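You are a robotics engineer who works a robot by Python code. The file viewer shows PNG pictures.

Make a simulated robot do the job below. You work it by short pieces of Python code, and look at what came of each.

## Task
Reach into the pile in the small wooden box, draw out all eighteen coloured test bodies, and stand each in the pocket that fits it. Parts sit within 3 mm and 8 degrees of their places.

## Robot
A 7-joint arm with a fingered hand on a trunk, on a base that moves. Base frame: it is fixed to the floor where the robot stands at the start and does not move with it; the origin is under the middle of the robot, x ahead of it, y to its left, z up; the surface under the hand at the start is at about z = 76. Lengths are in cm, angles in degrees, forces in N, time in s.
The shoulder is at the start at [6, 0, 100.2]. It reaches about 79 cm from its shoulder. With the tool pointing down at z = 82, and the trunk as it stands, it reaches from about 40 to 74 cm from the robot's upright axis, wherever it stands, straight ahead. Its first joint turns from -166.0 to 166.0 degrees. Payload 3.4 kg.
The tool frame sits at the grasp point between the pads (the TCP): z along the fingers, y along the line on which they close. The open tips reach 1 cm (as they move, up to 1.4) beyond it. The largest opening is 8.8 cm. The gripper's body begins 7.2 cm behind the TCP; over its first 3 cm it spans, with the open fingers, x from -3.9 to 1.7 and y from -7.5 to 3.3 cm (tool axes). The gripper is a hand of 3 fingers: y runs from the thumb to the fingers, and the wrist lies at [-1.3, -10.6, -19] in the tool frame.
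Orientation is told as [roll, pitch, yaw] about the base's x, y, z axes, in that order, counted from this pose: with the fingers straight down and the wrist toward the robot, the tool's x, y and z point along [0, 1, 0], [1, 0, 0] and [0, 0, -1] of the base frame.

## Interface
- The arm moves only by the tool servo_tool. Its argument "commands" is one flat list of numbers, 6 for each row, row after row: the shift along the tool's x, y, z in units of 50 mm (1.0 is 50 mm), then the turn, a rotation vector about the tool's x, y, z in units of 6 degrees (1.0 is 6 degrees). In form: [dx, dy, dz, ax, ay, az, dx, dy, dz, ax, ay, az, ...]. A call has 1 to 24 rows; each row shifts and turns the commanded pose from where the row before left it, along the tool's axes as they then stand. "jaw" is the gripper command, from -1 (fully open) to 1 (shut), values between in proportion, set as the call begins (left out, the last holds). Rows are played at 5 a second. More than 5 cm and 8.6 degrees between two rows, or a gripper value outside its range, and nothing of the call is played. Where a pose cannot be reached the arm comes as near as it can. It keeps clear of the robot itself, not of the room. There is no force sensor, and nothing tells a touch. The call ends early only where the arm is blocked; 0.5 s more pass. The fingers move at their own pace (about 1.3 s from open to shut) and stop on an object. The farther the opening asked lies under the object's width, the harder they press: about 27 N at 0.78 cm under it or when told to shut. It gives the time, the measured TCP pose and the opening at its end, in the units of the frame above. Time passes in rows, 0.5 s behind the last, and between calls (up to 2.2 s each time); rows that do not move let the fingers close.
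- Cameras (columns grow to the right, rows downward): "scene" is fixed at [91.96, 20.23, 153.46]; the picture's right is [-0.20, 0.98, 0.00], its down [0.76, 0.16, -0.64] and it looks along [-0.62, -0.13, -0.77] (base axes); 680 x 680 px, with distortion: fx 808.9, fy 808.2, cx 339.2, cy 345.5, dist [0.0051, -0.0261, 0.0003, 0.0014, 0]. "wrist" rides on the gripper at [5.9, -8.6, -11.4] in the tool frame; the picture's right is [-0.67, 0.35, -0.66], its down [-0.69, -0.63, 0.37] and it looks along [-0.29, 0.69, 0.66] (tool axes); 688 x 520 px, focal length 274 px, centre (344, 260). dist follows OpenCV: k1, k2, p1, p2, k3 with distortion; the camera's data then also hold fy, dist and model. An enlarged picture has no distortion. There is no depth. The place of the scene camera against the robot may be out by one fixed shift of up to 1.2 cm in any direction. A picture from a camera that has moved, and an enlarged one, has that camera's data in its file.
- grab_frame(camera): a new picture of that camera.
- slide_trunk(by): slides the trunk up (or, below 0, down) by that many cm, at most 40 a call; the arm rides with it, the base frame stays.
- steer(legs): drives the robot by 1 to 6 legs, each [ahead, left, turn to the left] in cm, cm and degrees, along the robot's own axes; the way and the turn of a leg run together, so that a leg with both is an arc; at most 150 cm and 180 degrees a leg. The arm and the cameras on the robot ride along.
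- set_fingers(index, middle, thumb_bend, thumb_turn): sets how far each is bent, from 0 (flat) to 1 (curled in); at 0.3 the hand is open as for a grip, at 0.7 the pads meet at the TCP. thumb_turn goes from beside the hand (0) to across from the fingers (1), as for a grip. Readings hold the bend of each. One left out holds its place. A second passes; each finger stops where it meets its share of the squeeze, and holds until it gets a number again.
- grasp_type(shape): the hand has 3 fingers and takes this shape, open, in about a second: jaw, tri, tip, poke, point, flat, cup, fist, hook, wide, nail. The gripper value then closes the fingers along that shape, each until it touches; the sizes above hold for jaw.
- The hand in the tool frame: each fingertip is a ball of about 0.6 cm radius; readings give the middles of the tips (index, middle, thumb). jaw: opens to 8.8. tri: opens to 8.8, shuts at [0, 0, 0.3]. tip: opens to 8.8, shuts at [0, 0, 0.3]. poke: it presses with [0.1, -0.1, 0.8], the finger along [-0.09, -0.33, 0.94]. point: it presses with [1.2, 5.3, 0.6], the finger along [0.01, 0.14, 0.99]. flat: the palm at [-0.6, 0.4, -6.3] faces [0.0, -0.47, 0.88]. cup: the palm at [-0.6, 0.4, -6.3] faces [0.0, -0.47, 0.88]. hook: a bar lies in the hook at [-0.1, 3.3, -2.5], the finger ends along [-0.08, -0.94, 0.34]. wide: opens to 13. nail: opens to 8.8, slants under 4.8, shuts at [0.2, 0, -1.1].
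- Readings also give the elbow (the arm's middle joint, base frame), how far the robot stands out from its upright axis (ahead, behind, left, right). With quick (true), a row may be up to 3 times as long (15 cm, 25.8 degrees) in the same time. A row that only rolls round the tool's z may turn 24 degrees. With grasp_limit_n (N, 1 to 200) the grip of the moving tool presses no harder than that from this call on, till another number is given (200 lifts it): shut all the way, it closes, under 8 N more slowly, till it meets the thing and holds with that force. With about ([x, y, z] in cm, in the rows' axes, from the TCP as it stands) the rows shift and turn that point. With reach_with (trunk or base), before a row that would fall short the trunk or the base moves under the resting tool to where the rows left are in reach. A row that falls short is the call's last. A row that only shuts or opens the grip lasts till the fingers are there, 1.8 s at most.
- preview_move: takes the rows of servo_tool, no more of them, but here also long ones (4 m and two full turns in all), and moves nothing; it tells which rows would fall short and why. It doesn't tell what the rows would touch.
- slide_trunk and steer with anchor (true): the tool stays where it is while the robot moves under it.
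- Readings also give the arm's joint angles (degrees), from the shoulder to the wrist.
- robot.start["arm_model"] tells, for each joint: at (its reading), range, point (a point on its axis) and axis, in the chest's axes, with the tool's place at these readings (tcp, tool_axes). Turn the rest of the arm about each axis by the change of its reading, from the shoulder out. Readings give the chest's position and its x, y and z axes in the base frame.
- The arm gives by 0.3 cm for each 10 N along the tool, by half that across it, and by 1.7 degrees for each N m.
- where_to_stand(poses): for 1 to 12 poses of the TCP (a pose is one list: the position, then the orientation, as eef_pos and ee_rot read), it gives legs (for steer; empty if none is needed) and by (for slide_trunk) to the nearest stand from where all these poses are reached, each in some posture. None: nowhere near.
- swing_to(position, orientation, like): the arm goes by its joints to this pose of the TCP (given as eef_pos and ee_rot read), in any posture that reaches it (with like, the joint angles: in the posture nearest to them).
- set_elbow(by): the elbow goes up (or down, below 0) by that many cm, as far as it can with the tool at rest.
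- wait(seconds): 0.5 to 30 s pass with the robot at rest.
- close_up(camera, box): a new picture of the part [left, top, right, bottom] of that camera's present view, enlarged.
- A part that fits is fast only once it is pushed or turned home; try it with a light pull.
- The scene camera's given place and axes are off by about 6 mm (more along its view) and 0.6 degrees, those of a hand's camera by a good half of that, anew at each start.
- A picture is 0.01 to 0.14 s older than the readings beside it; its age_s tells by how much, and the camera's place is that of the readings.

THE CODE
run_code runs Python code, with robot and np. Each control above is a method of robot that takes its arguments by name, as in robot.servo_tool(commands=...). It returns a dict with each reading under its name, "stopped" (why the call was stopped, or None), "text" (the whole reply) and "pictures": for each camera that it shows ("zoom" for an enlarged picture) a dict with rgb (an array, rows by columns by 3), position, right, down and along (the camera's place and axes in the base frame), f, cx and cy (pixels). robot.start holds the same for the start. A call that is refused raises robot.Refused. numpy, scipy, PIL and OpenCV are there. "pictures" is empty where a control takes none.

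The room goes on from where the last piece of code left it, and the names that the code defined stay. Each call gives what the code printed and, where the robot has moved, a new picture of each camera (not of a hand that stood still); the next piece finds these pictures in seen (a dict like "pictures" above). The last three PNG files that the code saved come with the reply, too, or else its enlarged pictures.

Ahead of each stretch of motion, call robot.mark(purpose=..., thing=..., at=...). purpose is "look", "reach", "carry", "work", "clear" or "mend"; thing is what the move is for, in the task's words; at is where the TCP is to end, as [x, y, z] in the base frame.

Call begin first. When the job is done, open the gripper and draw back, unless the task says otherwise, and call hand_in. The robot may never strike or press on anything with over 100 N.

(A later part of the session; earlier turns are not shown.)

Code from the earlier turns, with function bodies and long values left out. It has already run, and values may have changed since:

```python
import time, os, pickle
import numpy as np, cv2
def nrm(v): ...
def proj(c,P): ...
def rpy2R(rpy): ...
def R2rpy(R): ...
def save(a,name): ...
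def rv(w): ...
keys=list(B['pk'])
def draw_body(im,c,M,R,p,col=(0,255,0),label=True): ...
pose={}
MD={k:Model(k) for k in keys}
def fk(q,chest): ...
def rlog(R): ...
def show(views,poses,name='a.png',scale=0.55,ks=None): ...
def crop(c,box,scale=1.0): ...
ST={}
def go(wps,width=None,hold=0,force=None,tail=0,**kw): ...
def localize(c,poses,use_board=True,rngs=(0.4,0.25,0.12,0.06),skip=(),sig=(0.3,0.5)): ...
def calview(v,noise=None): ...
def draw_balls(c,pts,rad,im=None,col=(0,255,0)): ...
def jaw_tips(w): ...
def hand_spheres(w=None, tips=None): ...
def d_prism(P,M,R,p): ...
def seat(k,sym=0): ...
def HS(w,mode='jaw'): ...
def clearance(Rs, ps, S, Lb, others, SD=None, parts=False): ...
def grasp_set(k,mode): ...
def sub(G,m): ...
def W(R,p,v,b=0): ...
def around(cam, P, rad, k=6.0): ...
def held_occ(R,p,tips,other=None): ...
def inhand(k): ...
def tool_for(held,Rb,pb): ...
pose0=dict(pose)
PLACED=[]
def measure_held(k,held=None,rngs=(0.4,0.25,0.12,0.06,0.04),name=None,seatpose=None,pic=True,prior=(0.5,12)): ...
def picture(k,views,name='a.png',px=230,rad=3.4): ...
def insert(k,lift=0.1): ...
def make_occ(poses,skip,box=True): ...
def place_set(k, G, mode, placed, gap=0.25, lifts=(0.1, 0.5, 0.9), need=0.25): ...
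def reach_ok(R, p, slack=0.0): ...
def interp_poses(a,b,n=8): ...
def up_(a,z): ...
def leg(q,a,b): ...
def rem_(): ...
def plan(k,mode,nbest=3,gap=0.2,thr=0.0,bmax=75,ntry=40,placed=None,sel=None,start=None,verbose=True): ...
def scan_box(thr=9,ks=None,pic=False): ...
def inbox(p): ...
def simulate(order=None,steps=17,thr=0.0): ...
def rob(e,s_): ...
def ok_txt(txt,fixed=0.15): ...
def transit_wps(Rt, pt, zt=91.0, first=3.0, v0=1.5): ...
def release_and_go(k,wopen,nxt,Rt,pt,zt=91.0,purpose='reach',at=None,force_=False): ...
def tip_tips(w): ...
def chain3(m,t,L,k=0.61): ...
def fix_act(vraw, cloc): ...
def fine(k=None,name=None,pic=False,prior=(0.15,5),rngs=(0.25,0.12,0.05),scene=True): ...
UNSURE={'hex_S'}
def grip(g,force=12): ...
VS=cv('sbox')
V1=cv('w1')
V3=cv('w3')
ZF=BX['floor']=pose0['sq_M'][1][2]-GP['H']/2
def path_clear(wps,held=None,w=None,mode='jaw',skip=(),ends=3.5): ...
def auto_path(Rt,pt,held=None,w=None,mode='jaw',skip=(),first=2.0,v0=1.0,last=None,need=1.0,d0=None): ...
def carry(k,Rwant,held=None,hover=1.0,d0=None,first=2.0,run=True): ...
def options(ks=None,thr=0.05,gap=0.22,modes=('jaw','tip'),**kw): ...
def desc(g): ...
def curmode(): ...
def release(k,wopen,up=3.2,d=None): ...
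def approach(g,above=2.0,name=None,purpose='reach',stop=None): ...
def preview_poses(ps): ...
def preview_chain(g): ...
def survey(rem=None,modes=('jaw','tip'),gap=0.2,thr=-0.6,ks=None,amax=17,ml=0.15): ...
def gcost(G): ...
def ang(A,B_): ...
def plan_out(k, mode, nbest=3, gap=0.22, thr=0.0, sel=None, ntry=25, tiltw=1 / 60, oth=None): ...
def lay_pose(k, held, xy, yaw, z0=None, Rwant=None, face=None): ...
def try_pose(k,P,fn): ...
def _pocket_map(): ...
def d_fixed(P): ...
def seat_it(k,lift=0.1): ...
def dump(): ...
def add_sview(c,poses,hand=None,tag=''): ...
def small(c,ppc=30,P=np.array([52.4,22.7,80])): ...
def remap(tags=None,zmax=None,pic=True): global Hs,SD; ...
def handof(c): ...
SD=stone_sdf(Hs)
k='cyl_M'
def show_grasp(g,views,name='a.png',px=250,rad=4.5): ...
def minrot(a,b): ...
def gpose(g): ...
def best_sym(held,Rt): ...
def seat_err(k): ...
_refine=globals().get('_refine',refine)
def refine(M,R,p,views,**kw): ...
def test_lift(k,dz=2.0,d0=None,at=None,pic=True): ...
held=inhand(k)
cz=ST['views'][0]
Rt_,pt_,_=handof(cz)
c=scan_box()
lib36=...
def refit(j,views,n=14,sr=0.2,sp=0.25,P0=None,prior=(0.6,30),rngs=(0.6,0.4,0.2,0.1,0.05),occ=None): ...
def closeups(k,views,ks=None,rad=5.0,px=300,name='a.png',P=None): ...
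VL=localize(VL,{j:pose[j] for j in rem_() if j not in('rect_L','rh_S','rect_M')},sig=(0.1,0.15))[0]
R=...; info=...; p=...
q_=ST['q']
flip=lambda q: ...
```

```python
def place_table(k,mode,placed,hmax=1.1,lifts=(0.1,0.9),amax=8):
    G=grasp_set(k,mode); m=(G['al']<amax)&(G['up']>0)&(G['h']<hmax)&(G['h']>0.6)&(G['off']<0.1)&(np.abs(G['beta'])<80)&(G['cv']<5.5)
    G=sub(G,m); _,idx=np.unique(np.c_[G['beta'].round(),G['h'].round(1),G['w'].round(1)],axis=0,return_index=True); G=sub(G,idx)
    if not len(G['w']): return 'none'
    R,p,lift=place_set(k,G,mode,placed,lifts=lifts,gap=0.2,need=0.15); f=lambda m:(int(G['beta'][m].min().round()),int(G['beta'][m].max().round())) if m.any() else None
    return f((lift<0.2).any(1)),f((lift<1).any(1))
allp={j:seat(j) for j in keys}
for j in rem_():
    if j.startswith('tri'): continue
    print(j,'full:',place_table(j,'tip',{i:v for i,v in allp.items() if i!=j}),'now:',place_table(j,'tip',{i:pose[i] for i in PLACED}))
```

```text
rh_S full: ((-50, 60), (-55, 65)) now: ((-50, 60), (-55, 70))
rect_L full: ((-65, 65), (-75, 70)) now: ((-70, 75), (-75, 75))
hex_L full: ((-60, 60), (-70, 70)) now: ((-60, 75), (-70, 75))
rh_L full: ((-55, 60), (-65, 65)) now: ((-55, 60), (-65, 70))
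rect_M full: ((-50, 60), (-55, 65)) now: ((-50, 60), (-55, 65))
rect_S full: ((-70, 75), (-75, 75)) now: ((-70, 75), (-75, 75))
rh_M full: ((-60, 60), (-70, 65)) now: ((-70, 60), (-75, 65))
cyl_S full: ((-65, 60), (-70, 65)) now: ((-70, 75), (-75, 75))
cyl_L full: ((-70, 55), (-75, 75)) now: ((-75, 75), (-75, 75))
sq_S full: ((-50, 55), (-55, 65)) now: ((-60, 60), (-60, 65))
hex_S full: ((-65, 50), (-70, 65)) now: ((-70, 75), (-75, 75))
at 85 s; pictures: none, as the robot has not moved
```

```python
k='cyl_S'
for th,am in ((0.0,19),(-0.08,15)):
    gs=plan(k,'tip',nbest=2,gap=0.18,thr=th,sel=lambda G:(G['al']<am))
    for g in gs: print(clearance(g['R'][None],g['p'][None],*HS(g['wo'],'tip'),{j:pose[j] for j in pose if j!=k},SD,parts=True),g['off'],g['q1'].round(),g['q2'].round())
show_grasp(gs[0],[ST['boxview'],V3,VL])
```

```text
cyl_S tip cost 2.58 cl 0.04 al 15 mg 0.90/1.00 beta 70 h 1.05 w 2.02 lift 0.1 pick [-18  -3 -56] place [ 70   0 -97] turn 25 94 lim 14 13
cyl_S tip cost 3.20 cl 0.04 al 15 mg 0.90/1.00 beta 70 h 1.05 w 2.02 lift 0.9 pick [-18  -3 -56] place [ 70   0 -82] turn 25 91 lim 14 5
[[ 0.28  0.04 -0.01]] 0.3000000000000007 [-27.  66.  20.  50. 123. -93. -78.] [ -9.  46.   1. 127.  57. -71.  71.]
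[[ 0.28  0.04 -0.01]] 0.3000000000000007 [-27.  66.  20.  50. 123. -93. -78.] [  3.  45.   3. 133.  30. -73.  75.]
cyl_S tip cost 2.58 cl 0.04 al 15 mg 0.90/1.00 beta 70 h 1.05 w 2.02 lift 0.1 pick [-18  -3 -56] place [ 70   0 -97] turn 25 94 lim 14 13
cyl_S tip cost 2.91 cl -0.02 al 15 mg 1.25/1.00 beta -65 h 1.40 w 2.02 lift 0.1 pick [ 27  -3 -56] place [-65   0  23] turn 58 113 lim 39 14
[[ 0.28  0.04 -0.01]] 0.3000000000000007 [-27.  66.  20.  50. 123. -93. -78.] [ -9.  46.   1. 127.  57. -71.  71.]
[[ 0.12 -0.   -0.07]] 0.3000000000000007 [-23.  37.  16. 108.  95. -50. -12.] [ -5.  39.   3. 128.  38. -61. -85.]
at 85 s; pictures: a.png
```

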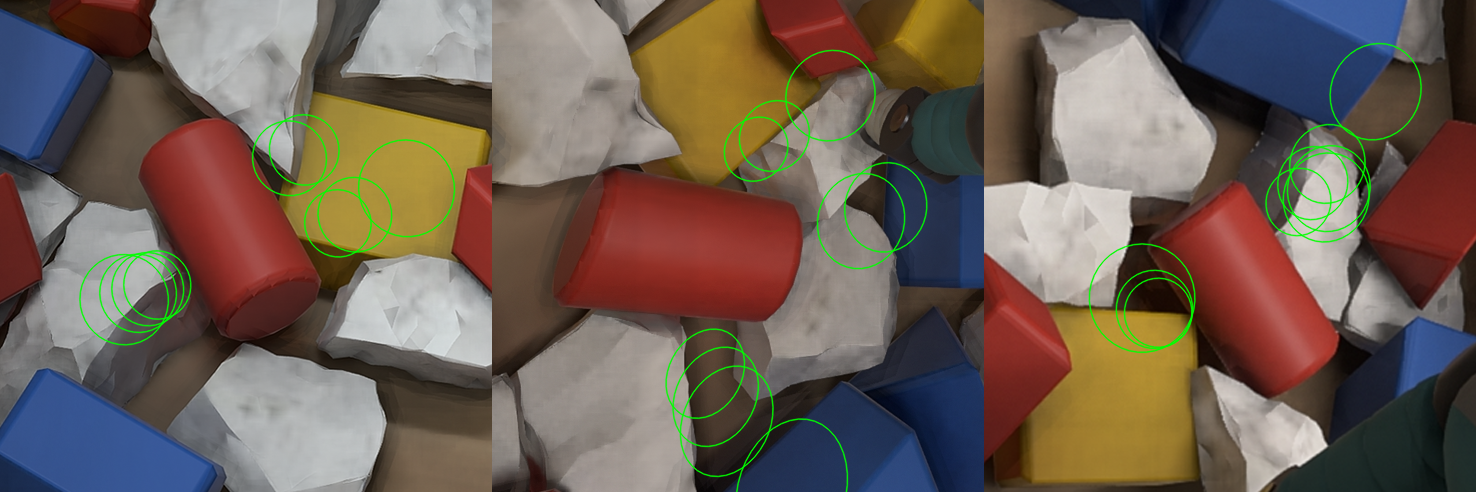

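```python
g1=gs[0]; preview_chain(g1)
for st in ((ST['q'],ST['act']),(flip(ST['q']),ST['act'])):
    gs=plan(k,'tip',nbest=2,gap=0.18,thr=-0.06,bmax=62,sel=lambda G:(G['al']<17),start=st)
    for g in gs: print(g['off'],g['q1'].round(),g['q2'].round()); preview_chain(g)
```

```text
chain: every row is in reach
cyl_S tip cost 3.03 cl -0.03 al 15 mg 1.25/1.00 beta 50 h 1.40 w 2.02 lift 0.1 pick [-42   3 124] place [50  0 23] turn 157 129 lim 31 42
cyl_S tip cost 3.08 cl -0.03 al 15 mg 1.25/1.00 beta 50 h 1.40 w 2.02 lift 0.1 pick [-42   3 124] place [  50    0 -112] turn 157 140 lim 31 10
0.29999999999999893 [  42.   66.   64.  102.  -10.   29. -136.] [ 55.  68.  37.  72.  25.  64. -55.]
chain: every row is in reach
0.29999999999999893 [  42.   66.   64.  102.  -10.   29. -136.] [  22.   49.   39.  115. -103.   80. -148.]
chain: every row is in reach
cyl_S tip cost 3.03 cl -0.03 al 15 mg 1.25/1.00 beta 50 h 1.40 w 2.02 lift 0.1 pick [-42   3 124] place [50  0 23] turn 157 129 lim 2 4
cyl_S tip cost 3.08 cl -0.03 al 15 mg 1.25/1.00 beta 50 h 1.40 w 2.02 lift 0.1 pick [-42   3 124] place [  50    0 -112] turn 157 140 lim 2 2
0.29999999999999893 [  35.   56.   53.  102. -162.  -29.   24.] [  52.   66.   32.   72. -149.  -65.  123.]
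chain: every row is in reach
0.29999999999999893 [  35.   56.   53.  102. -162.  -29.   24.] [ -73.   79.  -68.  115. -159.  -24.  -36.]
chain: every row is in reach
at 85 s; pictures: scene, wrist
```

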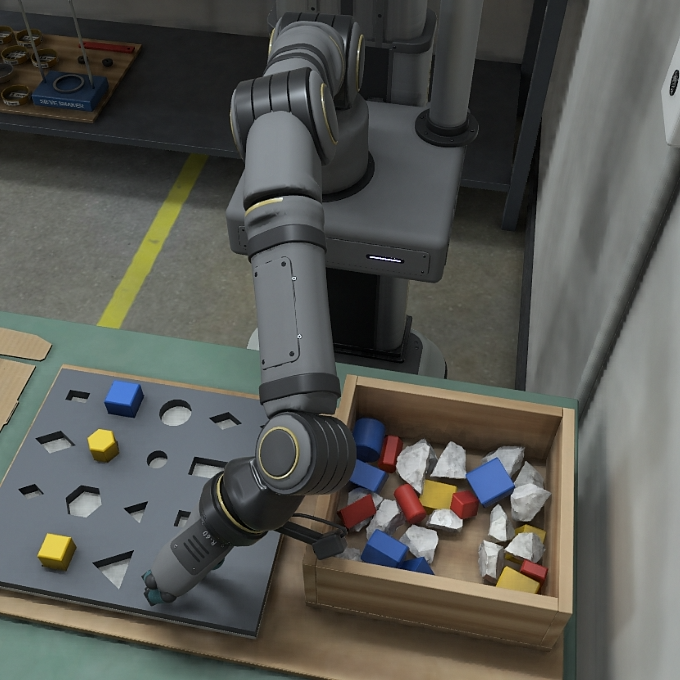

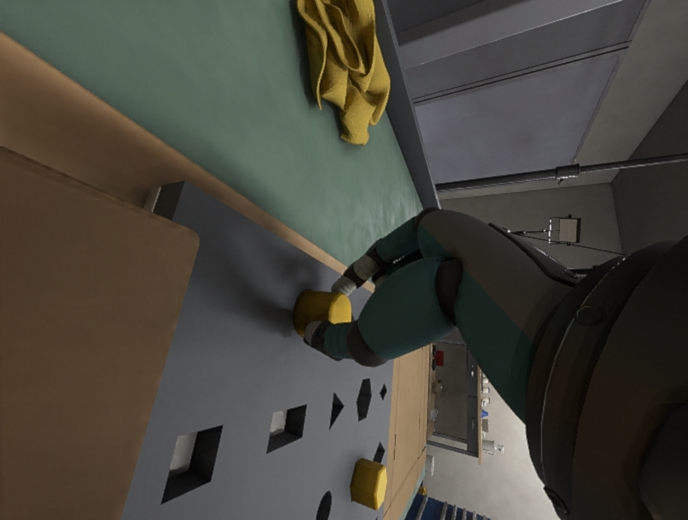

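```python
g=plan(k,'tip',nbest=1,gap=0.18,thr=-0.06,bmax=62,sel=lambda G:(G['al']<17))[0]
release('cyl_M',3.3,up=3.5)
approach(g); fine(k,'w11',pic=True); print(ST['r']['elbow'])
R,p=gpose(g); print(clearance(R[None],p[None],*HS(g['wo'],'tip'),{j:pose[j] for j in pose if j!=k},SD,parts=True))
```

```text
cyl_S tip cost 3.03 cl -0.03 al 15 mg 1.25/1.00 beta 50 h 1.40 w 2.02 lift 0.1 pick [-42   3 124] place [50  0 23] turn 157 129 lim 31 42
rows 3 hand: fixed 0.53@0% bodies 9.00@0% stones 9.00@0% | ik 0.02 arm 3.8 q [-4, 60, 17, 53, 115, -70, -120]
5 rows t 87.9  at [64.18 -1.25 84.9 ] [-27.6, -0.8, -32.3] w 3.11 | act-cmd [ 0.25 -0.05 -0.11] [ 0.02 -0.28  0.12] q [-4, 61, 17, 52, 115, -70, -120] chest 100.45
path height 89.5 room 1.91
rows 23 hand: fixed 0.99@99% bodies 1.28@99% stones 1.34@99% | ik 0.02 arm 3.9 q [44, 64, 68, 103, -13, 30, -130] | every row is in reach
23 rows t 93.2  at [51.19 19.39 82.96] [-41.2, 3.1, 123.4] w 2.47 | act-cmd [ 0.1  -0.12 -0.05] [-0.07 -0.01 -0.16] q [44, 63, 67, 103, -11, 30, -132] chest 100.44
cam {'n': 0, 'inl': None, 'rot': None, 'sh': None}
cyl_S moved [0.02 0.02 0.04] [0.  1.3 1. ] {'inl': [0.0, 0.84], 'med': 0.0027, 'phases': [0.0027, 0.004, 0.0036, 0.0053]}
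[25.84, -14.19, 110.76]
[[ 0.1   0.04 -0.06]]
at 93 s; pictures: scene, wrist, a.png
```

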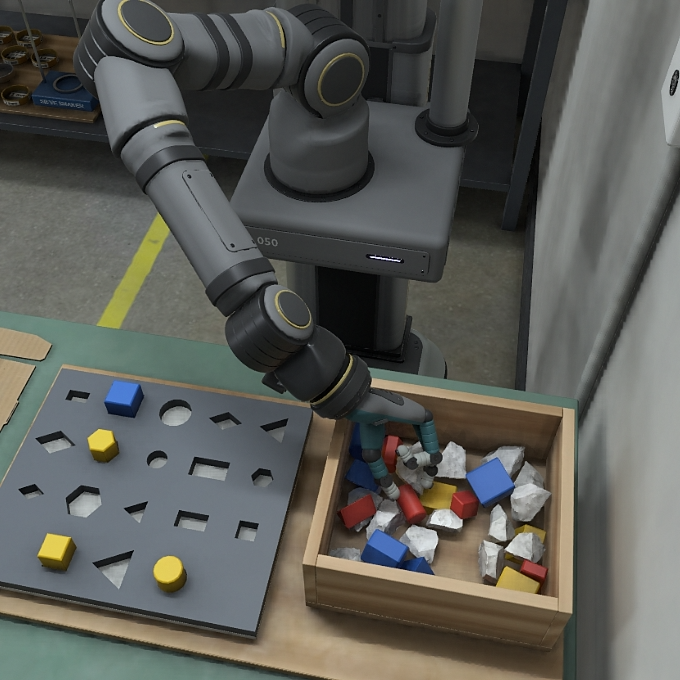

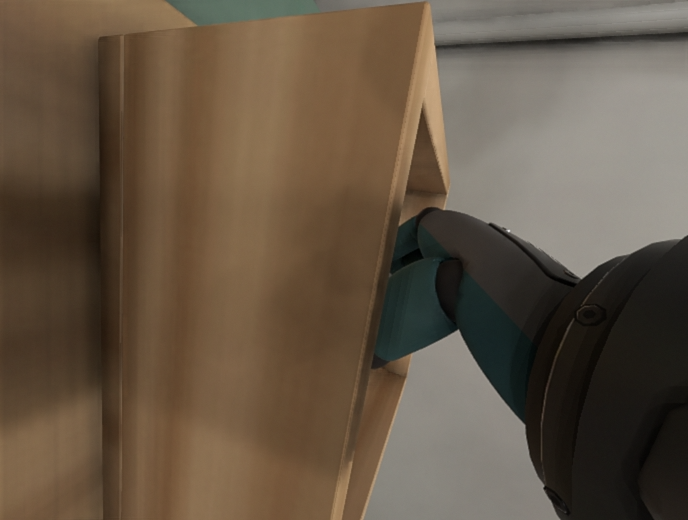

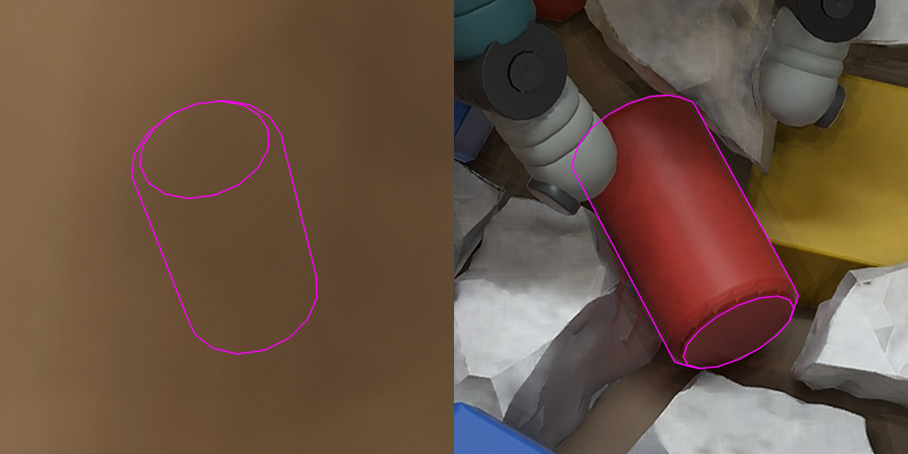

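```python
S_,Lb=HS(g['wo'],'tip'); Pw=S_[:,:3]@R.T+p; d=d_fixed(Pw)-S_[:,3]; print([(S_[i].round(1).tolist(),Pw[i].round(1).tolist(),d[i].round(2)) for i in np.argsort(d)[:5]])
R_,p_=ST['act']; vs=around('scene',p_+R_@np.array([1.5,-6,-10.0]),6.5); cs_=calview(vs); m=(Lb==4)&(np.arange(len(Lb))>len(Lb)-12)
save(cv2.resize(draw_balls(cs_,S_[m,:3]@R_.T+p_,S_[m,3]),None,fx=0.7,fy=0.7,interpolation=cv2.INTER_AREA),'a.png')
```

```text
[([-0.1, -3.1, -8.5, 1.6], [48.5, 14.1, 87.7], np.float64(0.35)), ([0.1, -2.9, -7.9, 1.5], [48.6, 14.3, 87.0], np.float64(0.44)), ([-0.3, -3.2, -9.2, 1.7], [48.3, 13.8, 88.3], np.float64(0.48)), ([-1.3, -4.5, -9.3, 1.9], [49.6, 13.2, 89.1], np.float64(0.64)), ([0.3, -2.8, -7.2, 1.4], [48.8, 14.5, 86.4], np.float64(0.74))]
at 93 s; pictures: a.png
```

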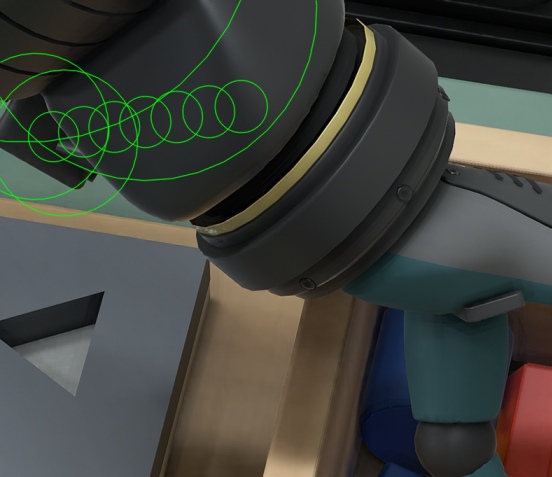

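```python
r=grip(g,5); held=test_lift(k,dz=2.0)
```

```text
room [ 0.1   0.04 -0.06]
3 rows t 94.2  at [51.53 19.53 81.18] [-40.7, 3.1, 124.8] w 2.5 | act-cmd [0.2  0.03 0.19] [ 0.4  -0.21 -0.03] q [42, 66, 65, 100, -12, 31, -134] chest 100.45
reached [0.1  0.16 0.24]
1 rows t 95.8  at [51.57 19.37 81.15] [-40.8, 3.0, 124.7] w 1.78 | act-cmd [ 0.24 -0.13  0.16] [ 0.4  -0.13 -0.05] q [42, 66, 65, 100, -12, 31, -134] chest 100.43
planned 2.02 [[0.01, 1.73, 0.23], [-0.67, -0.33, -4.26], [-0.18, -1.16, 0.15]] [0.6, 0.95, 0.65, 1.0]
cam {'n': 0, 'inl': None, 'rot': None, 'sh': None}
cyl_S moved [-0.19  0.28  0.04] [ 4.7 -3.2  5.8] {'inl': [0.0, 0.74], 'med': 0.004, 'phases': [0.0043, 0.0047, 0.004, 0.0061]}
3 rows t 97.2  at [51.56 19.54 82.99] [-40.5, 3.1, 124.8] w 1.74 | act-cmd [0.22 0.04 0.  ] [0.31 0.05 0.03] q [43, 64, 67, 100, -11, 33, -132] chest 100.4
[[0.09, 1.86, 0.35], [-0.66, -0.29, -4.58], [-0.14, -1.11, 0.2]]
cam {'n': 0, 'inl': None, 'rot': None, 'sh': None}
cyl_S moved [ 0.08 -0.06  0.17] [-4.4 -3.5 -4.2] {'inl': [0.0, 0.79], 'med': 0.0031, 'phases': [0.0037, 0.0031, 0.004, 0.0032]}
slip [-0.13 -0.1  -0.1 ] [ 7.  -0.2 -0.4]
at 97 s; pictures: scene, wrist, a.png
```

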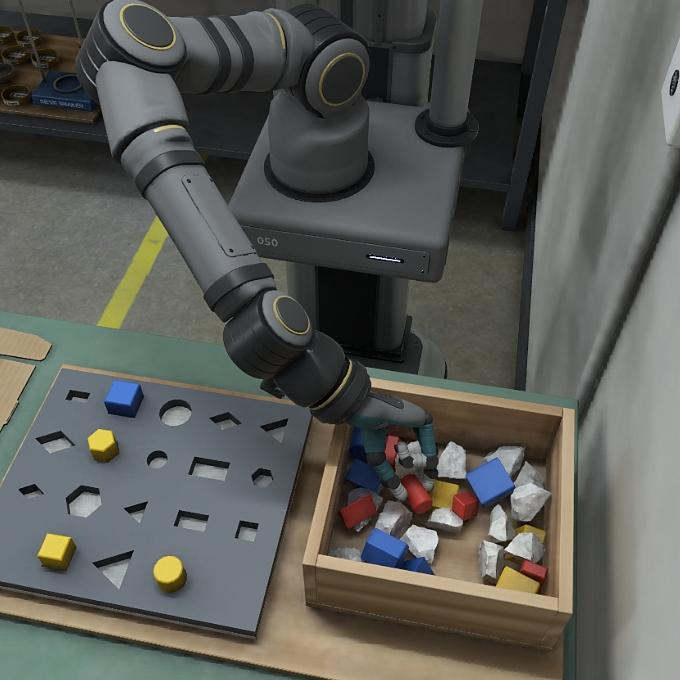

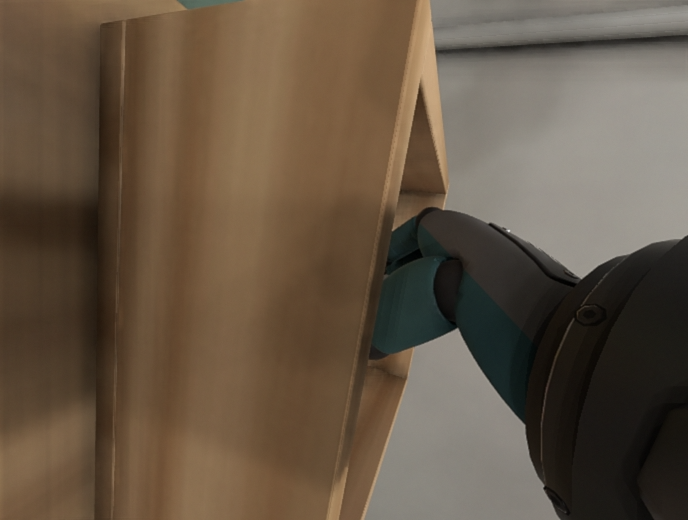

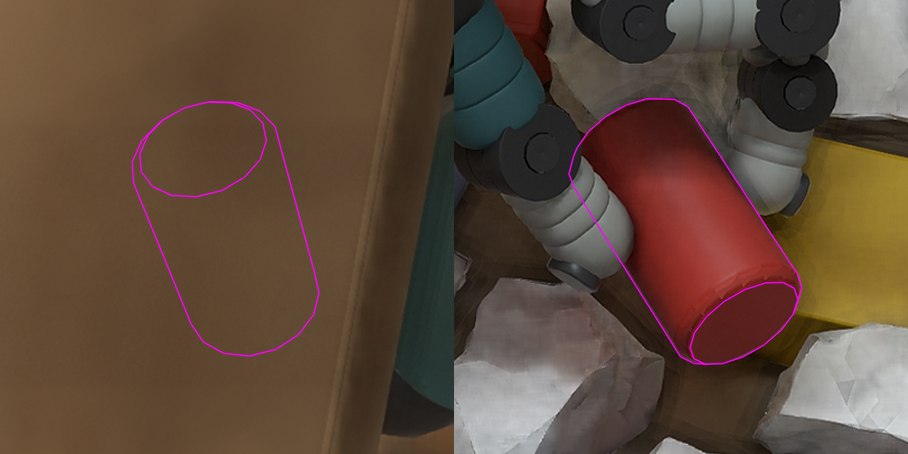

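```python
carry(k,rpy2R([50,0,30]),held,first=2.0);
```

```text
path height 91 room 1.01
rows 20 hand: fixed 1.10@0% bodies 1.81@99% stones 1.47@0% | body (after 4 cm): [0.99 3.23 9.  ] | ik 0.02 arm 3.9 q [54, 70, 38, 64, 23, 74, -49] | every row is in reach
20 rows t 101.8  at [51.31 -8.32 82.23] [55.0, 1.7, 27.4] w 1.74 | act-cmd [ 0.04 -0.06 -0.28] [ 0.22 -0.07 -0.02] q [54, 72, 40, 63, 21, 74, -48] chest 100.4
[[0.09, 1.86, 0.35], [-0.66, -0.29, -4.58], [-0.14, -1.11, 0.2]]
cam {'n': 279, 'inl': 0.82, 'rot': array([-0.01, -0.07, -0.01]), 'sh': array([ 0.12, -0.03, -0.05])} body {'inl': [0.59, 0.71], 'med': 0.0047, 'phases': [0.0047, 0.0051, 0.0066, 0.0056]}
off seat [array([-0.12, -0.05,  2.06]), array([-1.22, -0.19, -2.46])]
at 102 s; pictures: scene, wrist, a.png
```

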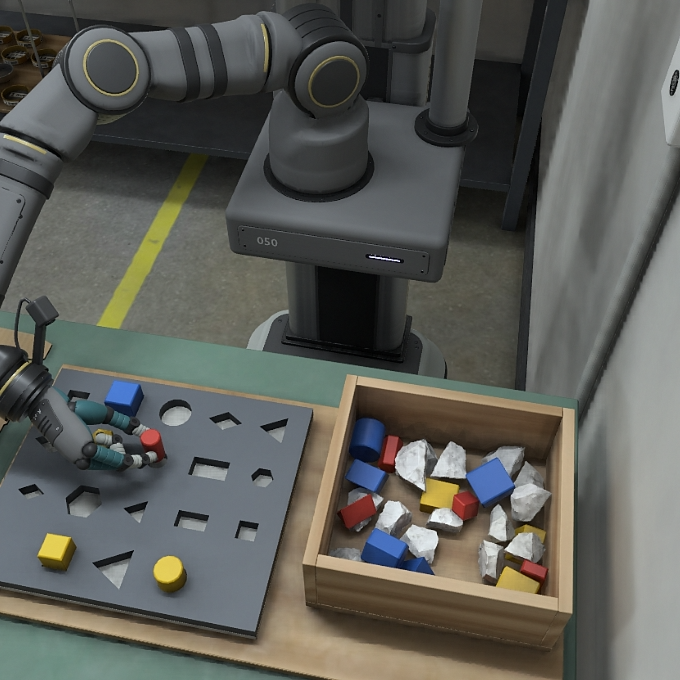

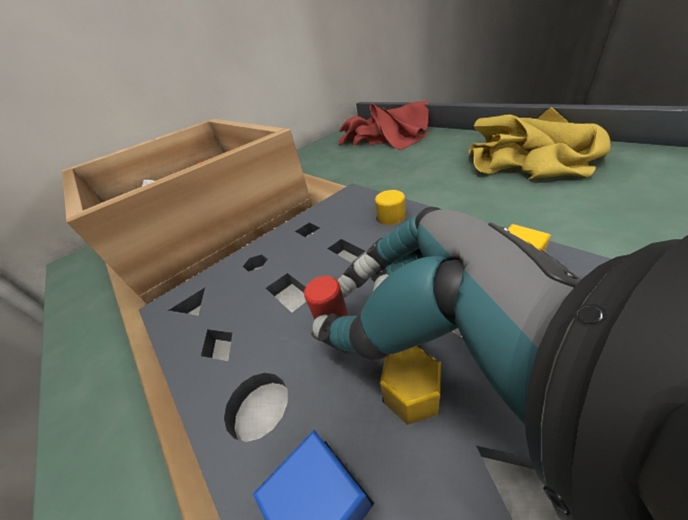

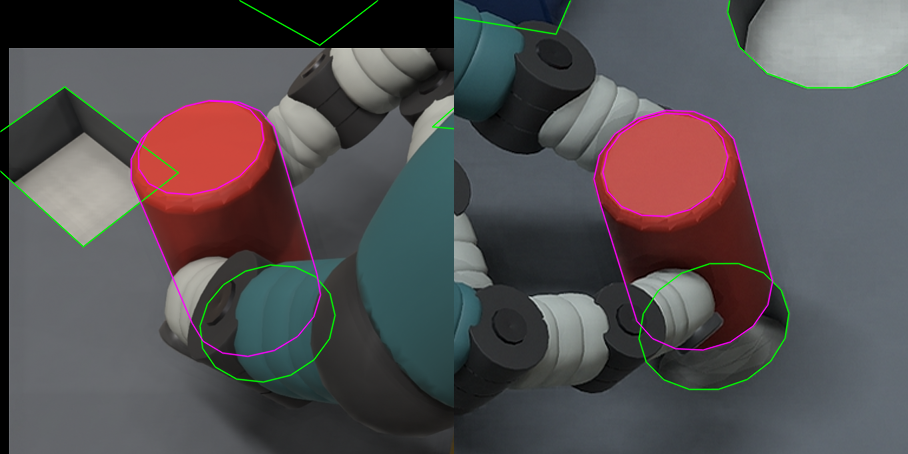

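```python
lib37 = r'''
def seat_it(k,lift=None,wopen=None):
    Rs,ps,e,w=seat_err(k); tips=np.array(ST['r']['fingertips']); t2=tips.copy(); t2[2,1]-=0.45; t2[0,1]+=0.45
    if curmode()=='jaw': t2[1,1]+=0.45
    def room(l):
        T=tool_for(inhand(k),Rs,ps+[0,0,l]); return min(clearance(T[0][None],T[1][None],*hand_spheres(tips=t),{j:pose[j] for j in pose if j!=k},None,parts=True)[0].min() for t in (tips,t2))
    if lift is None: lift=next((l for l in (0.1,0.25,0.4,0.55,0.7,0.85,1.0) if room(l)>0.12),1.0)
    print('lift',lift,'room %.2f'%room(lift)); assert room(lift)>-0.02
    held=insert(k,lift); measure_held(k,held,pic=False); e=seat_err(k); print('left',e[2].round(2),e[3].round(1))
    if e[2][2]<min(lift+0.35,1.15) and np.abs(e[3][:2]).max()<6: PLACED.append(k); pose[k]=e[:2]; print('IN',len(PLACED)); dump()
    else: picture(k,ST['views']); raise RuntimeError('not in')
def open_w():
    t=ST['r']['fingertips']; return 2*(max(t[0][1],t[1][1] if curmode()=='jaw' else 0,-t[2][1])-0.6)+0.95
'''
open('lib37.py','w').write(lib37); exec(lib37)
seat_it(k); scan_box(pic=True); print(open_w())
```

```text
lift 0.55 room 0.21
error before [-0.12 -0.05  2.06] [-1.2 -0.2 -2.5]
4 rows t 103.9  at [51.47 -8.18 80.84] [56.0, 1.4, 29.8] w 1.74 | act-cmd [ 0.05  0.04 -0.15] [-0.13  0.03 -0.2 ] q [51, 76, 39, 58, 20, 77, -49] chest 100.4
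cam {'n': 239, 'inl': 0.85, 'rot': array([0.06, 0.01, 0.1 ]), 'sh': array([ 0.11, -0.03, -0.2 ])} body {'inl': [0.5, 0.51], 'med': 0.0035, 'phases': [0.0035, 0.0039, 0.0035, 0.0038]}
left [-0.01  0.08  0.54] [-0.8  0.1  1.4]
IN 5
moved: [('rh_S', 0.07), ('rect_M', 'hidden?'), ('tri_L', 0.03), ('sq_S', 'hidden?')]
3.4700000000000006
at 104 s; pictures: scene, wrist, b.png
```

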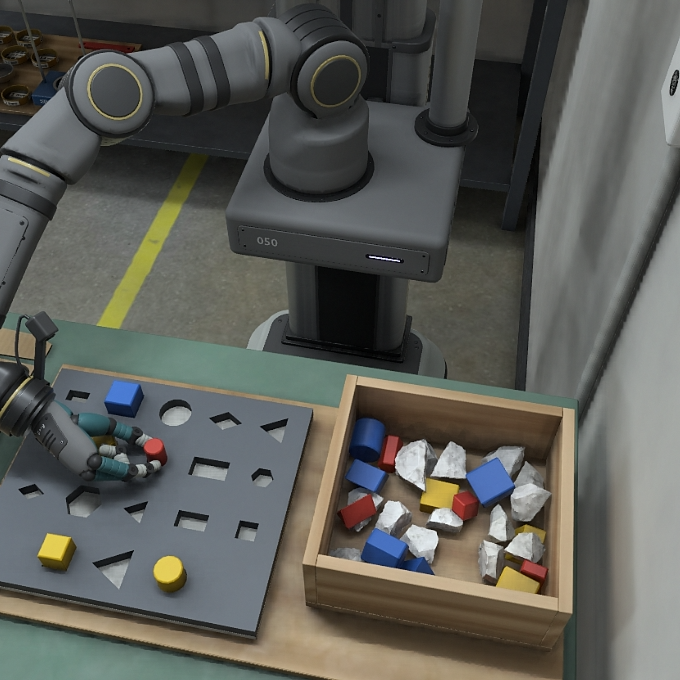

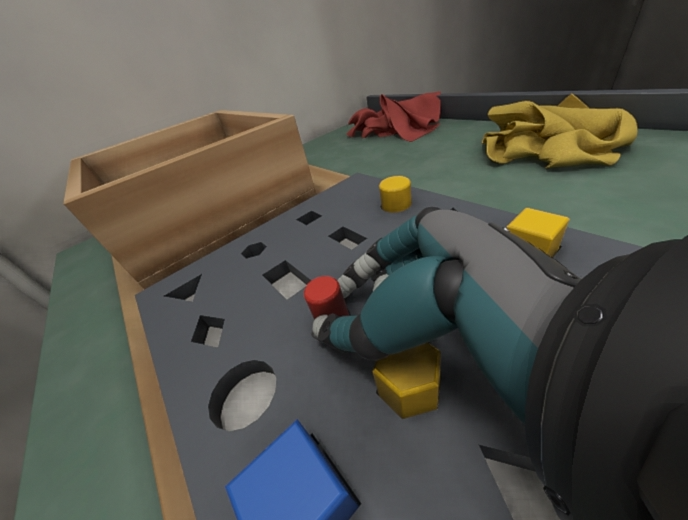

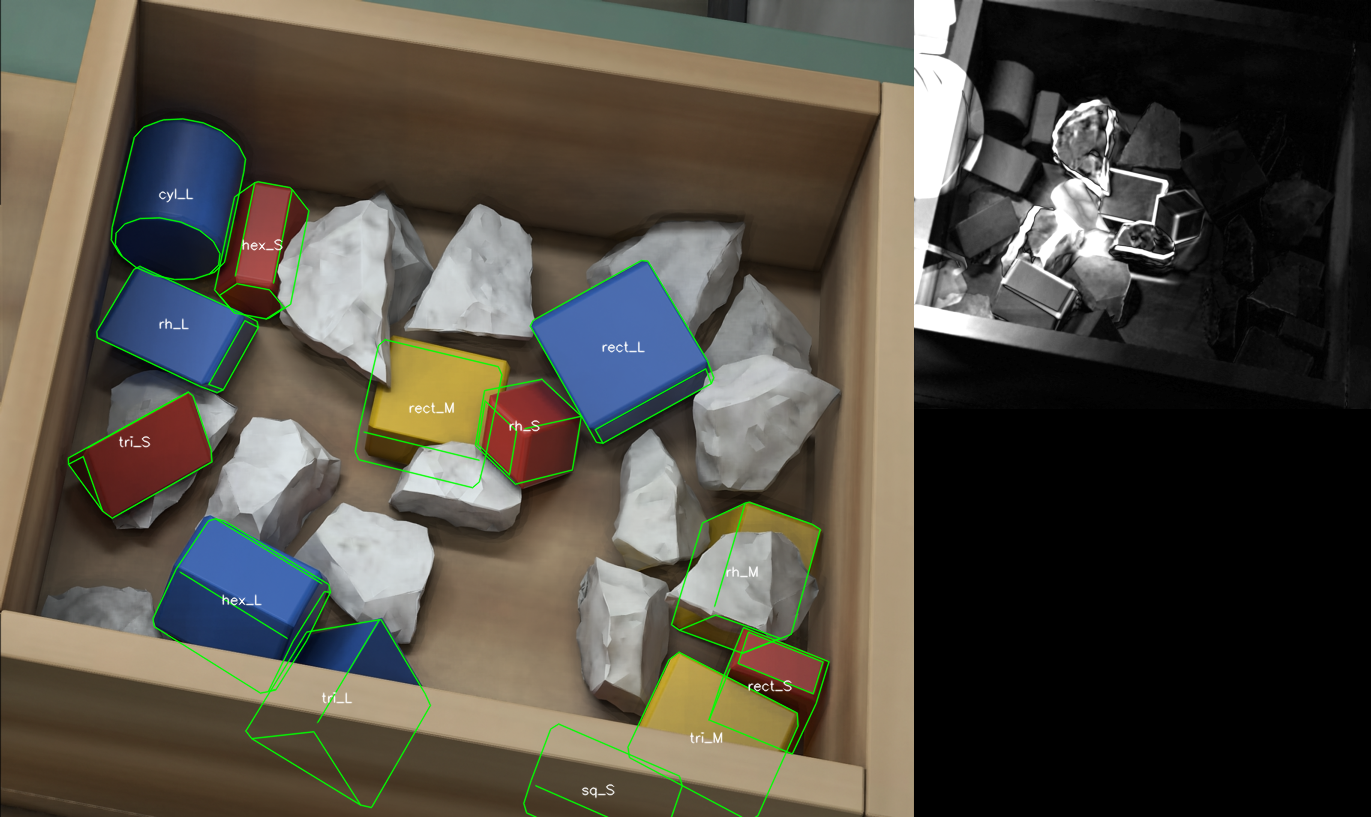

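```python
src=open('lib5b.py').read().replace("free=False,full=False):","free=False,full=False,floor=None):").replace("            r.append((pq-p00)","            if floor is not None: r.append([((M.V@Rq.T+pq)[:,2].min()-floor)*3])\n            r.append((pq-p00)").replace("r=o.fun[:-6]; tot","r=o.fun[:-6-(floor is not None)]; tot").replace("def refine(","def _refine(")
open('lib5c.py','w').write(src); exec(src)
src=open('lib36.py').read().replace("occ=None):\n    R0_","occ=None,floor=None):\n    R0_").replace("prior=prior,rngs=rngs) for","prior=prior,rngs=rngs,floor=floor) for"); open('lib36.py','w').write(src); exec(src)
c=ST['boxview']
refit('rh_S',[c],n=4,sr=0.05,sp=0.1,prior=(0.3,6),floor=ZF,rngs=(0.3,0.15,0.05)); refit('hex_L',[c],n=6,sr=0.05,sp=0.1,prior=(0.3,6),floor=ZF,rngs=(0.3,0.15,0.05))
refit('rect_M',[c],n=6,sr=0.02,sp=0.15,prior=(0.5,3),floor=ZF,rngs=(0.3,0.15,0.05),P0=(pose['rect_M'][0],pose['rect_M'][1]+[-0.1,0.25,0]))
R_,p_=ST['act']; print(clearance(R_[None],p_[None],*HS(3.3,'tip'),{j:pose[j] for j in PLACED if j!='cyl_S'},None,parts=True))
closeups('rect_M',[c],rad=8,px=400,P=np.array([53,21,80.]))
OP=options(['rect_L','rh_S','hex_L','rect_M'],thr=-0.2,gap=0.18,sel=lambda G:G['al']<20,modes=('tip',))
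```

```text
rh_S [50.6  25.23 79.9 ] moved [ 0.06  0.11 -0.03] 4 {'inl': [0.97], 'med': 0.0072} lowest 0.0
hex_L [57.36 18.05 80.03] moved [-0.13 -0.02 -0.09] 7 {'inl': [0.61], 'med': 0.0012} lowest 0.0
rect_M [49.9  22.52 79.11] moved [-0.23  0.24 -0.03] 1 {'inl': [0.53], 'med': 0.0011} lowest -0.0
[[0.78 0.46 9.  ]]
rh_S tip cost 2.40 cl -0.13 al 11 cv 0 mg 0.35/0.42 beta -25 h 0.50 w 1.43 lift 0.1 pick [ 22 -17  68] place [-25   0 -37]
rect_L tip cost 4.71 cl -0.16 al 10 cv 1 mg 0.90/0.11 beta -60 h 1.05 w 3.88 lift 0.1 pick [ 23  13 -55] place [-60   0  98]
at 104 s; pictures: a.png
```

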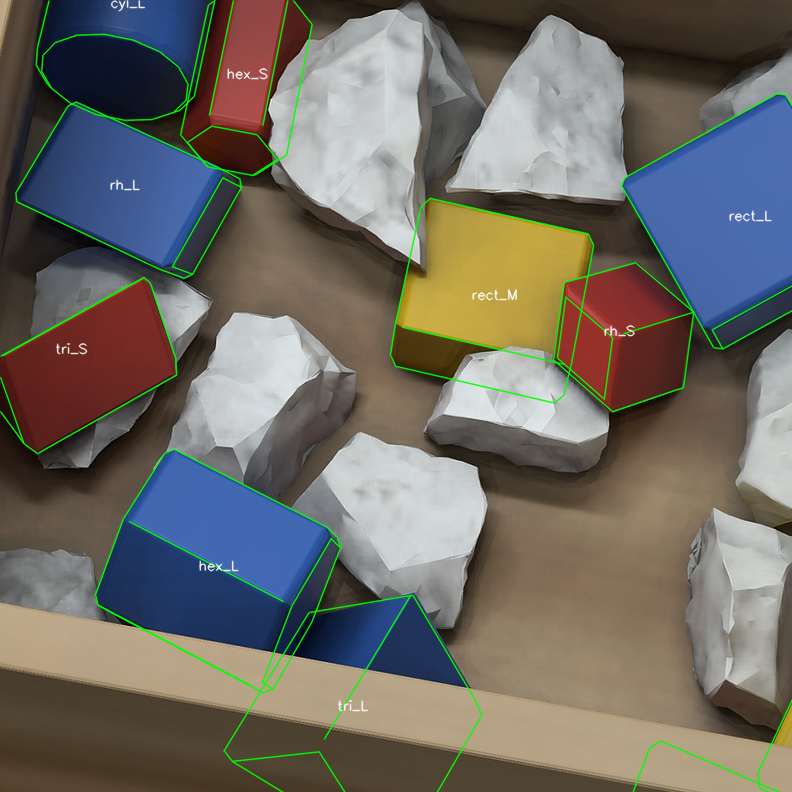

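```python
def detail(gs):
    for g in gs: print('   parts',clearance(g['R'][None],g['p'][None],*HS(g['wo'],g['mode']),{j:pose[j] for j in pose if j!=g['k']},SD,parts=True)[0].round(2),'off %.2f'%g['off'],g['q1'].round(),g.get('q2',np.zeros(1)).round())
k='rh_S'; SOFT[0]=0.25
gs=plan(k,'tip',nbest=5,gap=0.18,thr=0.05,sel=lambda G:(G['al']<20)&(G['ml']>0.15)); detail(gs); SOFT[0]=0
show_grasp(gs[0],[c,VL,V3],rad=3.5)
```

```text
rh_S tip cost 1.40 cl 0.12 al 11 mg 0.35/0.42 beta -25 h 0.50 w 1.43 lift 0.1 pick [ 22 -17  68] place [-25   0 -37] turn 51 119 lim 34 45
rh_S tip cost 1.45 cl 0.12 al 11 mg 0.35/0.42 beta -40 h 0.50 w 1.43 lift 0.1 pick [  7 -17  68] place [-40   0 -37] turn 60 119 lim 34 40
rh_S tip cost 1.63 cl 0.13 al 11 mg 0.35/0.42 beta 40 h 0.50 w 1.43 lift 0.1 pick [  -7   17 -112] place [ 40   0 -37] turn 138 82 lim 7 9
rh_S tip cost 2.01 cl 0.12 al 11 mg 0.35/0.42 beta -55 h 0.50 w 1.43 lift 0.1 pick [ -8 -17  68] place [-55   0 -37] turn 71 119 lim 34 34
rh_S tip cost 2.13 cl 0.13 al 11 mg 0.35/0.42 beta 55 h 0.50 w 1.43 lift 0.1 pick [   8   17 -112] place [ 55   0 -37] turn 138 82 lim 16 19
   parts [ 0.17 -0.13  0.32] off 0.15 [ 25.  69.  53.  79.  14.  42. -74.] [ -5.  50. -20.  80. -40.  36.  53.]
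   parts [ 1.55 -0.13  0.32] off 0.15 [ 29.  62.  55.  94.  14.  23. -81.] [-12.  59. -26.  71. -41.  47.  50.]
   parts [ 1.56 -0.12  0.31] off 0.15 [-28.  66.   7.  42. -14.  93. 143.] [ 74.  59.  52.  98. -19.   1.  15.]
   parts [ 1.27 -0.13  0.32] off 0.15 [ 32.  58.  58. 107.  14.   3. -88.] [-23.  76. -48.  60. -21.  55.  37.]
   parts [ 1.56 -0.12  0.31] off 0.15 [-35.  56.   1.  60. -18.  79. 156.] [ 42.  50.   5.  96. -73. -42. 103.]
at 104 s; pictures: a.png
```

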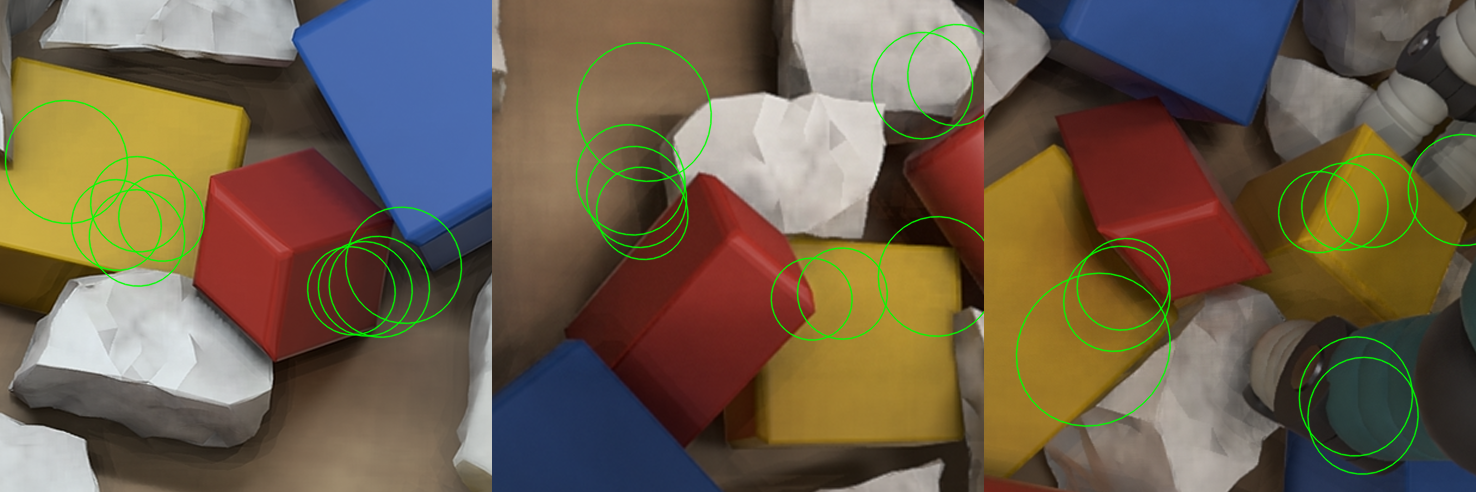

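```python
lib38 = r'''
def touch(M,Rt,ot,mode):
    T=(jaw_tips(0) if mode=='jaw' else tip_tips(0)); ys=np.arange(3.4,-0.2,-0.025); out=[]
    for j in ((0,1,2) if mode=='jaw' else (0,2)):
        sg=-1 if j==2 else 1; P=ot+Rt@np.array([T[j,0],0,T[j,2]])+np.outer(sg*ys,Rt[:,1]); dd=P@M.N.T-M.D; d=dd.max(1)-0.6
        if d.min()>0: return None
        i=np.argmax(d<=0); f=dd[i].argmax(); n=M.N[f]; c=P[i]-0.6*n; e=M.N@c-M.D; cs=M.N@n; ok=np.abs(cs)<0.999
        mg=-e/np.sqrt(np.maximum(1-cs**2,1e-6))
        if M.shape=='cyl' and abs(n[2])<0.1: ok&=np.abs(M.N[:,2])>0.1; n=nrm(np.r_[P[i,:2],0]); c=P[i]-0.6*n; mg=np.where(ok,M.H/2-0.15-abs(c[2]),9)
        out.append((sg*ys[i],c,n,mg[ok].min()))
    return out
def geval(g,Rt,ot,oth,gap):
    k=g['k']; M=MD[k]; ct=touch(M,Rt,ot,g['mode'])
    if ct is None: return None
    cf=np.mean([c[1] for c in ct[:-1]],0); line=nrm(cf-ct[-1][1]); al=np.degrees(np.arccos(min([c[2]@line for c in ct[:-1]]+[-ct[-1][2]@line,line@Rt[:,1]])))
    mg=min(c[3] for c in ct); yf=max(c[0] for c in ct[:-1]); yt=ct[-1][0]; w=yf-yt-1.2; wo=round((2*max(yf,-yt)-1.2+2*gap)/0.05)*0.05
    Rb,pb=pose[k]; R=Rb@Rt; p=Rb@ot+pb; y=R[:,1]; d1=nrm(np.array([0,0,1.])-y*y[2]); S,Lb=HS(wo,g['mode'])
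    c=clearance(np.array([R]*3),p+np.outer([0,0.6,1.5],d1),S,Lb,oth,SD,parts=True).min(0)
    S2=HS(round(w,1),g['mode'])[0]; S2=S2[(Lb[:len(S2)]==3)&(S2[:,2]<-0.9)&(S2[:,2]>-4.5)] if len(S2)==len(Lb) else S[(Lb==3)&(S[:,2]<-0.9)&(S[:,2]>-4.5)]
    me=(d_prism(S2[:,:3]@Rt.T+ot,M,np.eye(3),np.zeros(3))-S2[:,3]).min()
    return dict(g,Rt=Rt,ot=ot,R=R,p=p,d1=d1,w=w,wo=wo,al=al,mg=mg,ml=mg,parts=c,cl=c.min(),me=me,ecc=(yf+yt)/2)
def pcost(e,g0,soft):
    c=e['parts']; return -min(c[0],0.3)*5+max(0.08-c[0],0)*20-min(c[1]+soft,0.3)*4-min(c[2]+soft,0.3)*4+max(e['al']-5,0)/10+max(e['al']-14,0)/3+max(0.5-e['mg'],0)*3+max(0.25-e['mg'],0)*12+max(0.12-e['me'],0)*20+float(ang(e['Rt'],g0['Rt']))/40+abs(e['ecc'])*0.6
def polish(g,gap=0.18,n=500,soft=0.0,sr=4.0):
    oth={j:pose[j] for j in pose if j!=g['k'] and np.linalg.norm(pose[j][1]-pose[g['k']][1])<22}; Rb,pb=pose[g['k']]; R,p=gpose(g); g=dict(g,Rt=Rb.T@R,ot=Rb.T@(p-pb))
    best=geval(g,g['Rt'],g['ot'],oth,gap); bc=pcost(best,g,soft) if best else 1e9; cur=best or g; rs=np.random.RandomState(0)
    for i in range(n):
        s_=rs.choice([0.3,1.0]); Q=rv(rs.randn(3)*np.radians(sr)*s_*(rs.rand(3)<0.5)); e=geval(g,cur['Rt']@Q,cur['ot']+rs.randn(3)*0.08*s_,oth,gap)
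        if e is not None and pcost(e,g,soft)<bc: cur=best=e; bc=pcost(e,g,soft)
    print('polished: room',best['parts'].round(2),'al %.0f mg %.2f w %.2f open %.2f ecc %.2f turned %.0f'%(best['al'],best['mg'],best['w'],best['wo'],best['ecc'],ang(best['Rt'],g['Rt'])),R2rpy(best['R']).round()); return best
'''
open('lib38.py','w').write(lib38); exec(lib38)
t0=time.time(); g=polish(gs[1]); print(time.time()-t0); preview_chain(g)
```

```text
polished: room [ 1.28 -0.04  0.3 ] al 5 mg 0.27 w 1.38 open 1.75 ecc -0.01 turned 3 [  6. -19.  70.]
1.3717057704925537
chain: every row is in reach
at 104 s; pictures: scene, wrist
```

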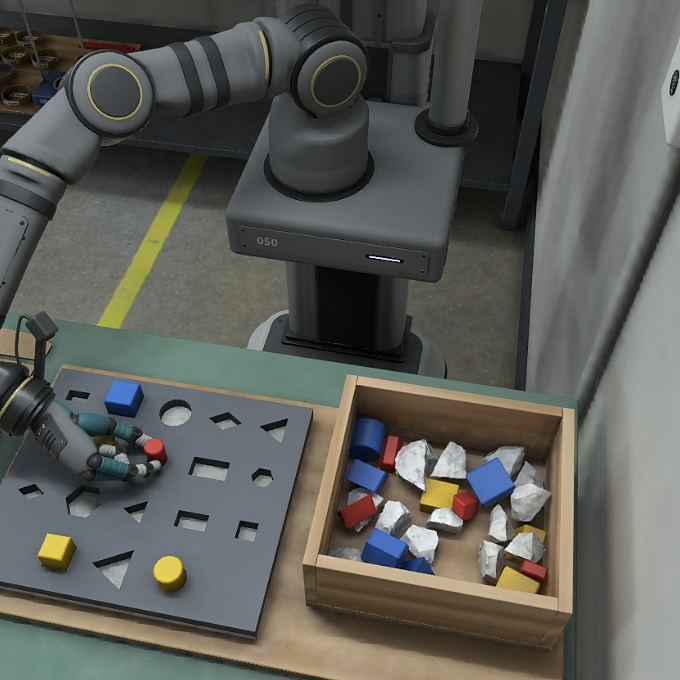

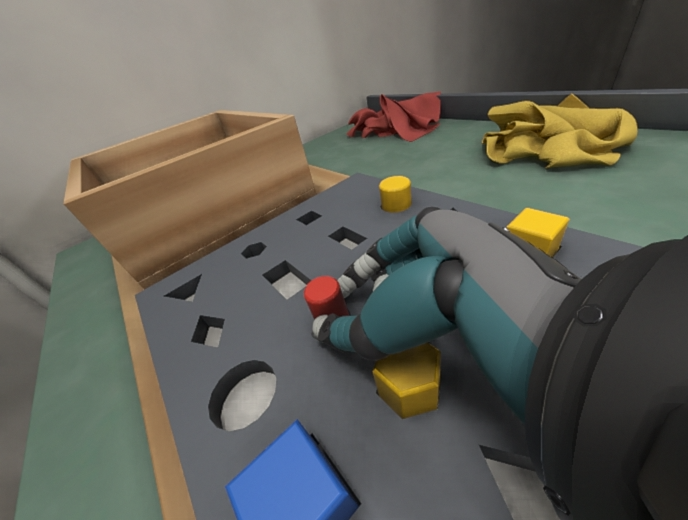

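```python
lib39 = r'''
def grip(g,force=6,tol=0.13):
    R,p=gpose(g); k=g['k']; oth={j:pose[j] for j in pose if j!=k}
    print('room',clearance(R[None],p[None],*HS(g['wo'],g['mode']),oth,SD,parts=True)[0].round(2))
    go([W(R,p+g['d1']*1.0,1.0,0.5),W(R,p,0.6)]); fine(k if k in pose else None,prior=(0.1,4)); R,p=gpose(g); e=R.T@(ST['act'][1]-p); print('reached (tool axes)',e.round(2))
    if np.hypot(e[0],e[2])>tol and np.linalg.norm(e)<0.5: go([W(R,p,0.4)]); print('then',(R.T@(ST['act'][1]-p)).round(2))
    r=go([],hold=1,width=0.0,force=force); print('planned',round(float(g['w']),2),r['fingertips']); return r
def check_placed(ks=None):
    for j in (ks or PLACED):
        c=calview(around('scene',pose[j][1],3.0)); R,p,info=refine(MD[j],*pose[j],[c],occ=make_occ({i:pose[i] for i in PLACED},j,False),prior=(0.15,4),rngs=(0.5,0.25,0.1,0.05)); old=pose[j]; pose[j]=(R,p); e=seat_err(j)
        print(j,'off',e[2].round(2),e[3].round(1),info['inl']); 
        if info['inl'][0]<0.3 or np.linalg.norm(e[2])>0.2: pose[j]=old
'''
open('lib39.py','w').write(lib39); exec(lib39)
release('cyl_S',3.3,up=3.5); approach(g); fine(k,'w12',pic=True,prior=(0.3,6)); add_sview(ST['wview'],pose,handof(ST['wview']),'w12'); check_placed(); g=polish(g)
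```

```text
rows 3 hand: fixed 0.78@0% bodies 0.46@0% stones 9.00@0% | ik 0.03 arm 4.0 q [53, 71, 41, 60, 21, 79, -46]
5 rows t 106.2  at [51.4  -8.16 84.1 ] [56.0, 1.4, 29.8] w 3.24 | act-cmd [-0.02  0.06 -0.39] [-0.1   0.12 -0.14] q [52, 71, 40, 60, 21, 78, -47] chest 100.4
path height 89.5 room 1.57
rows 11 hand: fixed 1.57@57% bodies 0.98@99% stones 2.04@99% | ik 0.00 arm 3.9 q [33, 60, 58, 96, 15, 26, -83] | every row is in reach
11 rows t 109.0  at [51.39 23.92 83.21] [5.9, -18.7, 70.5] w 1.6 | act-cmd [ 0.29  0.06 -0.29] [-0.   -0.21 -0.14] q [32, 61, 58, 96, 14, 26, -83] chest 100.4
cam {'n': 432, 'inl': 0.89, 'rot': array([-0.03,  0.15, -0.13]), 'sh': array([-0.11,  0.1 ,  0.08])}
rh_S moved [0.02 0.   0.02] [-0.7  0.9 -1. ] {'inl': [0.4, 0.47], 'med': 0.0034}
sq_M off [-0.07  0.03 -0.05] [0.  0.  0.5] [0.53]
sq_L off [-0.04 -0.03  0.02] [-0.2 -0.2  0.1] [0.55]
hex_M off [ 0.02 -0.04 -0.01] [-0.2  0.1  0.5] [0.38]
cyl_M off [ 0.03 -0.02 -0.03] [-0.2  0.2 -5.2] [0.42]
cyl_S off [ 0.04 -0.03  0.01] [-0.1  0.2  2.6] [0.53]
polished: room [1.5  0.01 0.33] al 5 mg 0.27 w 1.38 open 1.75 ecc -0.01 turned 0 [  7. -18.  69.]
at 109 s; pictures: scene, wrist, a.png
```

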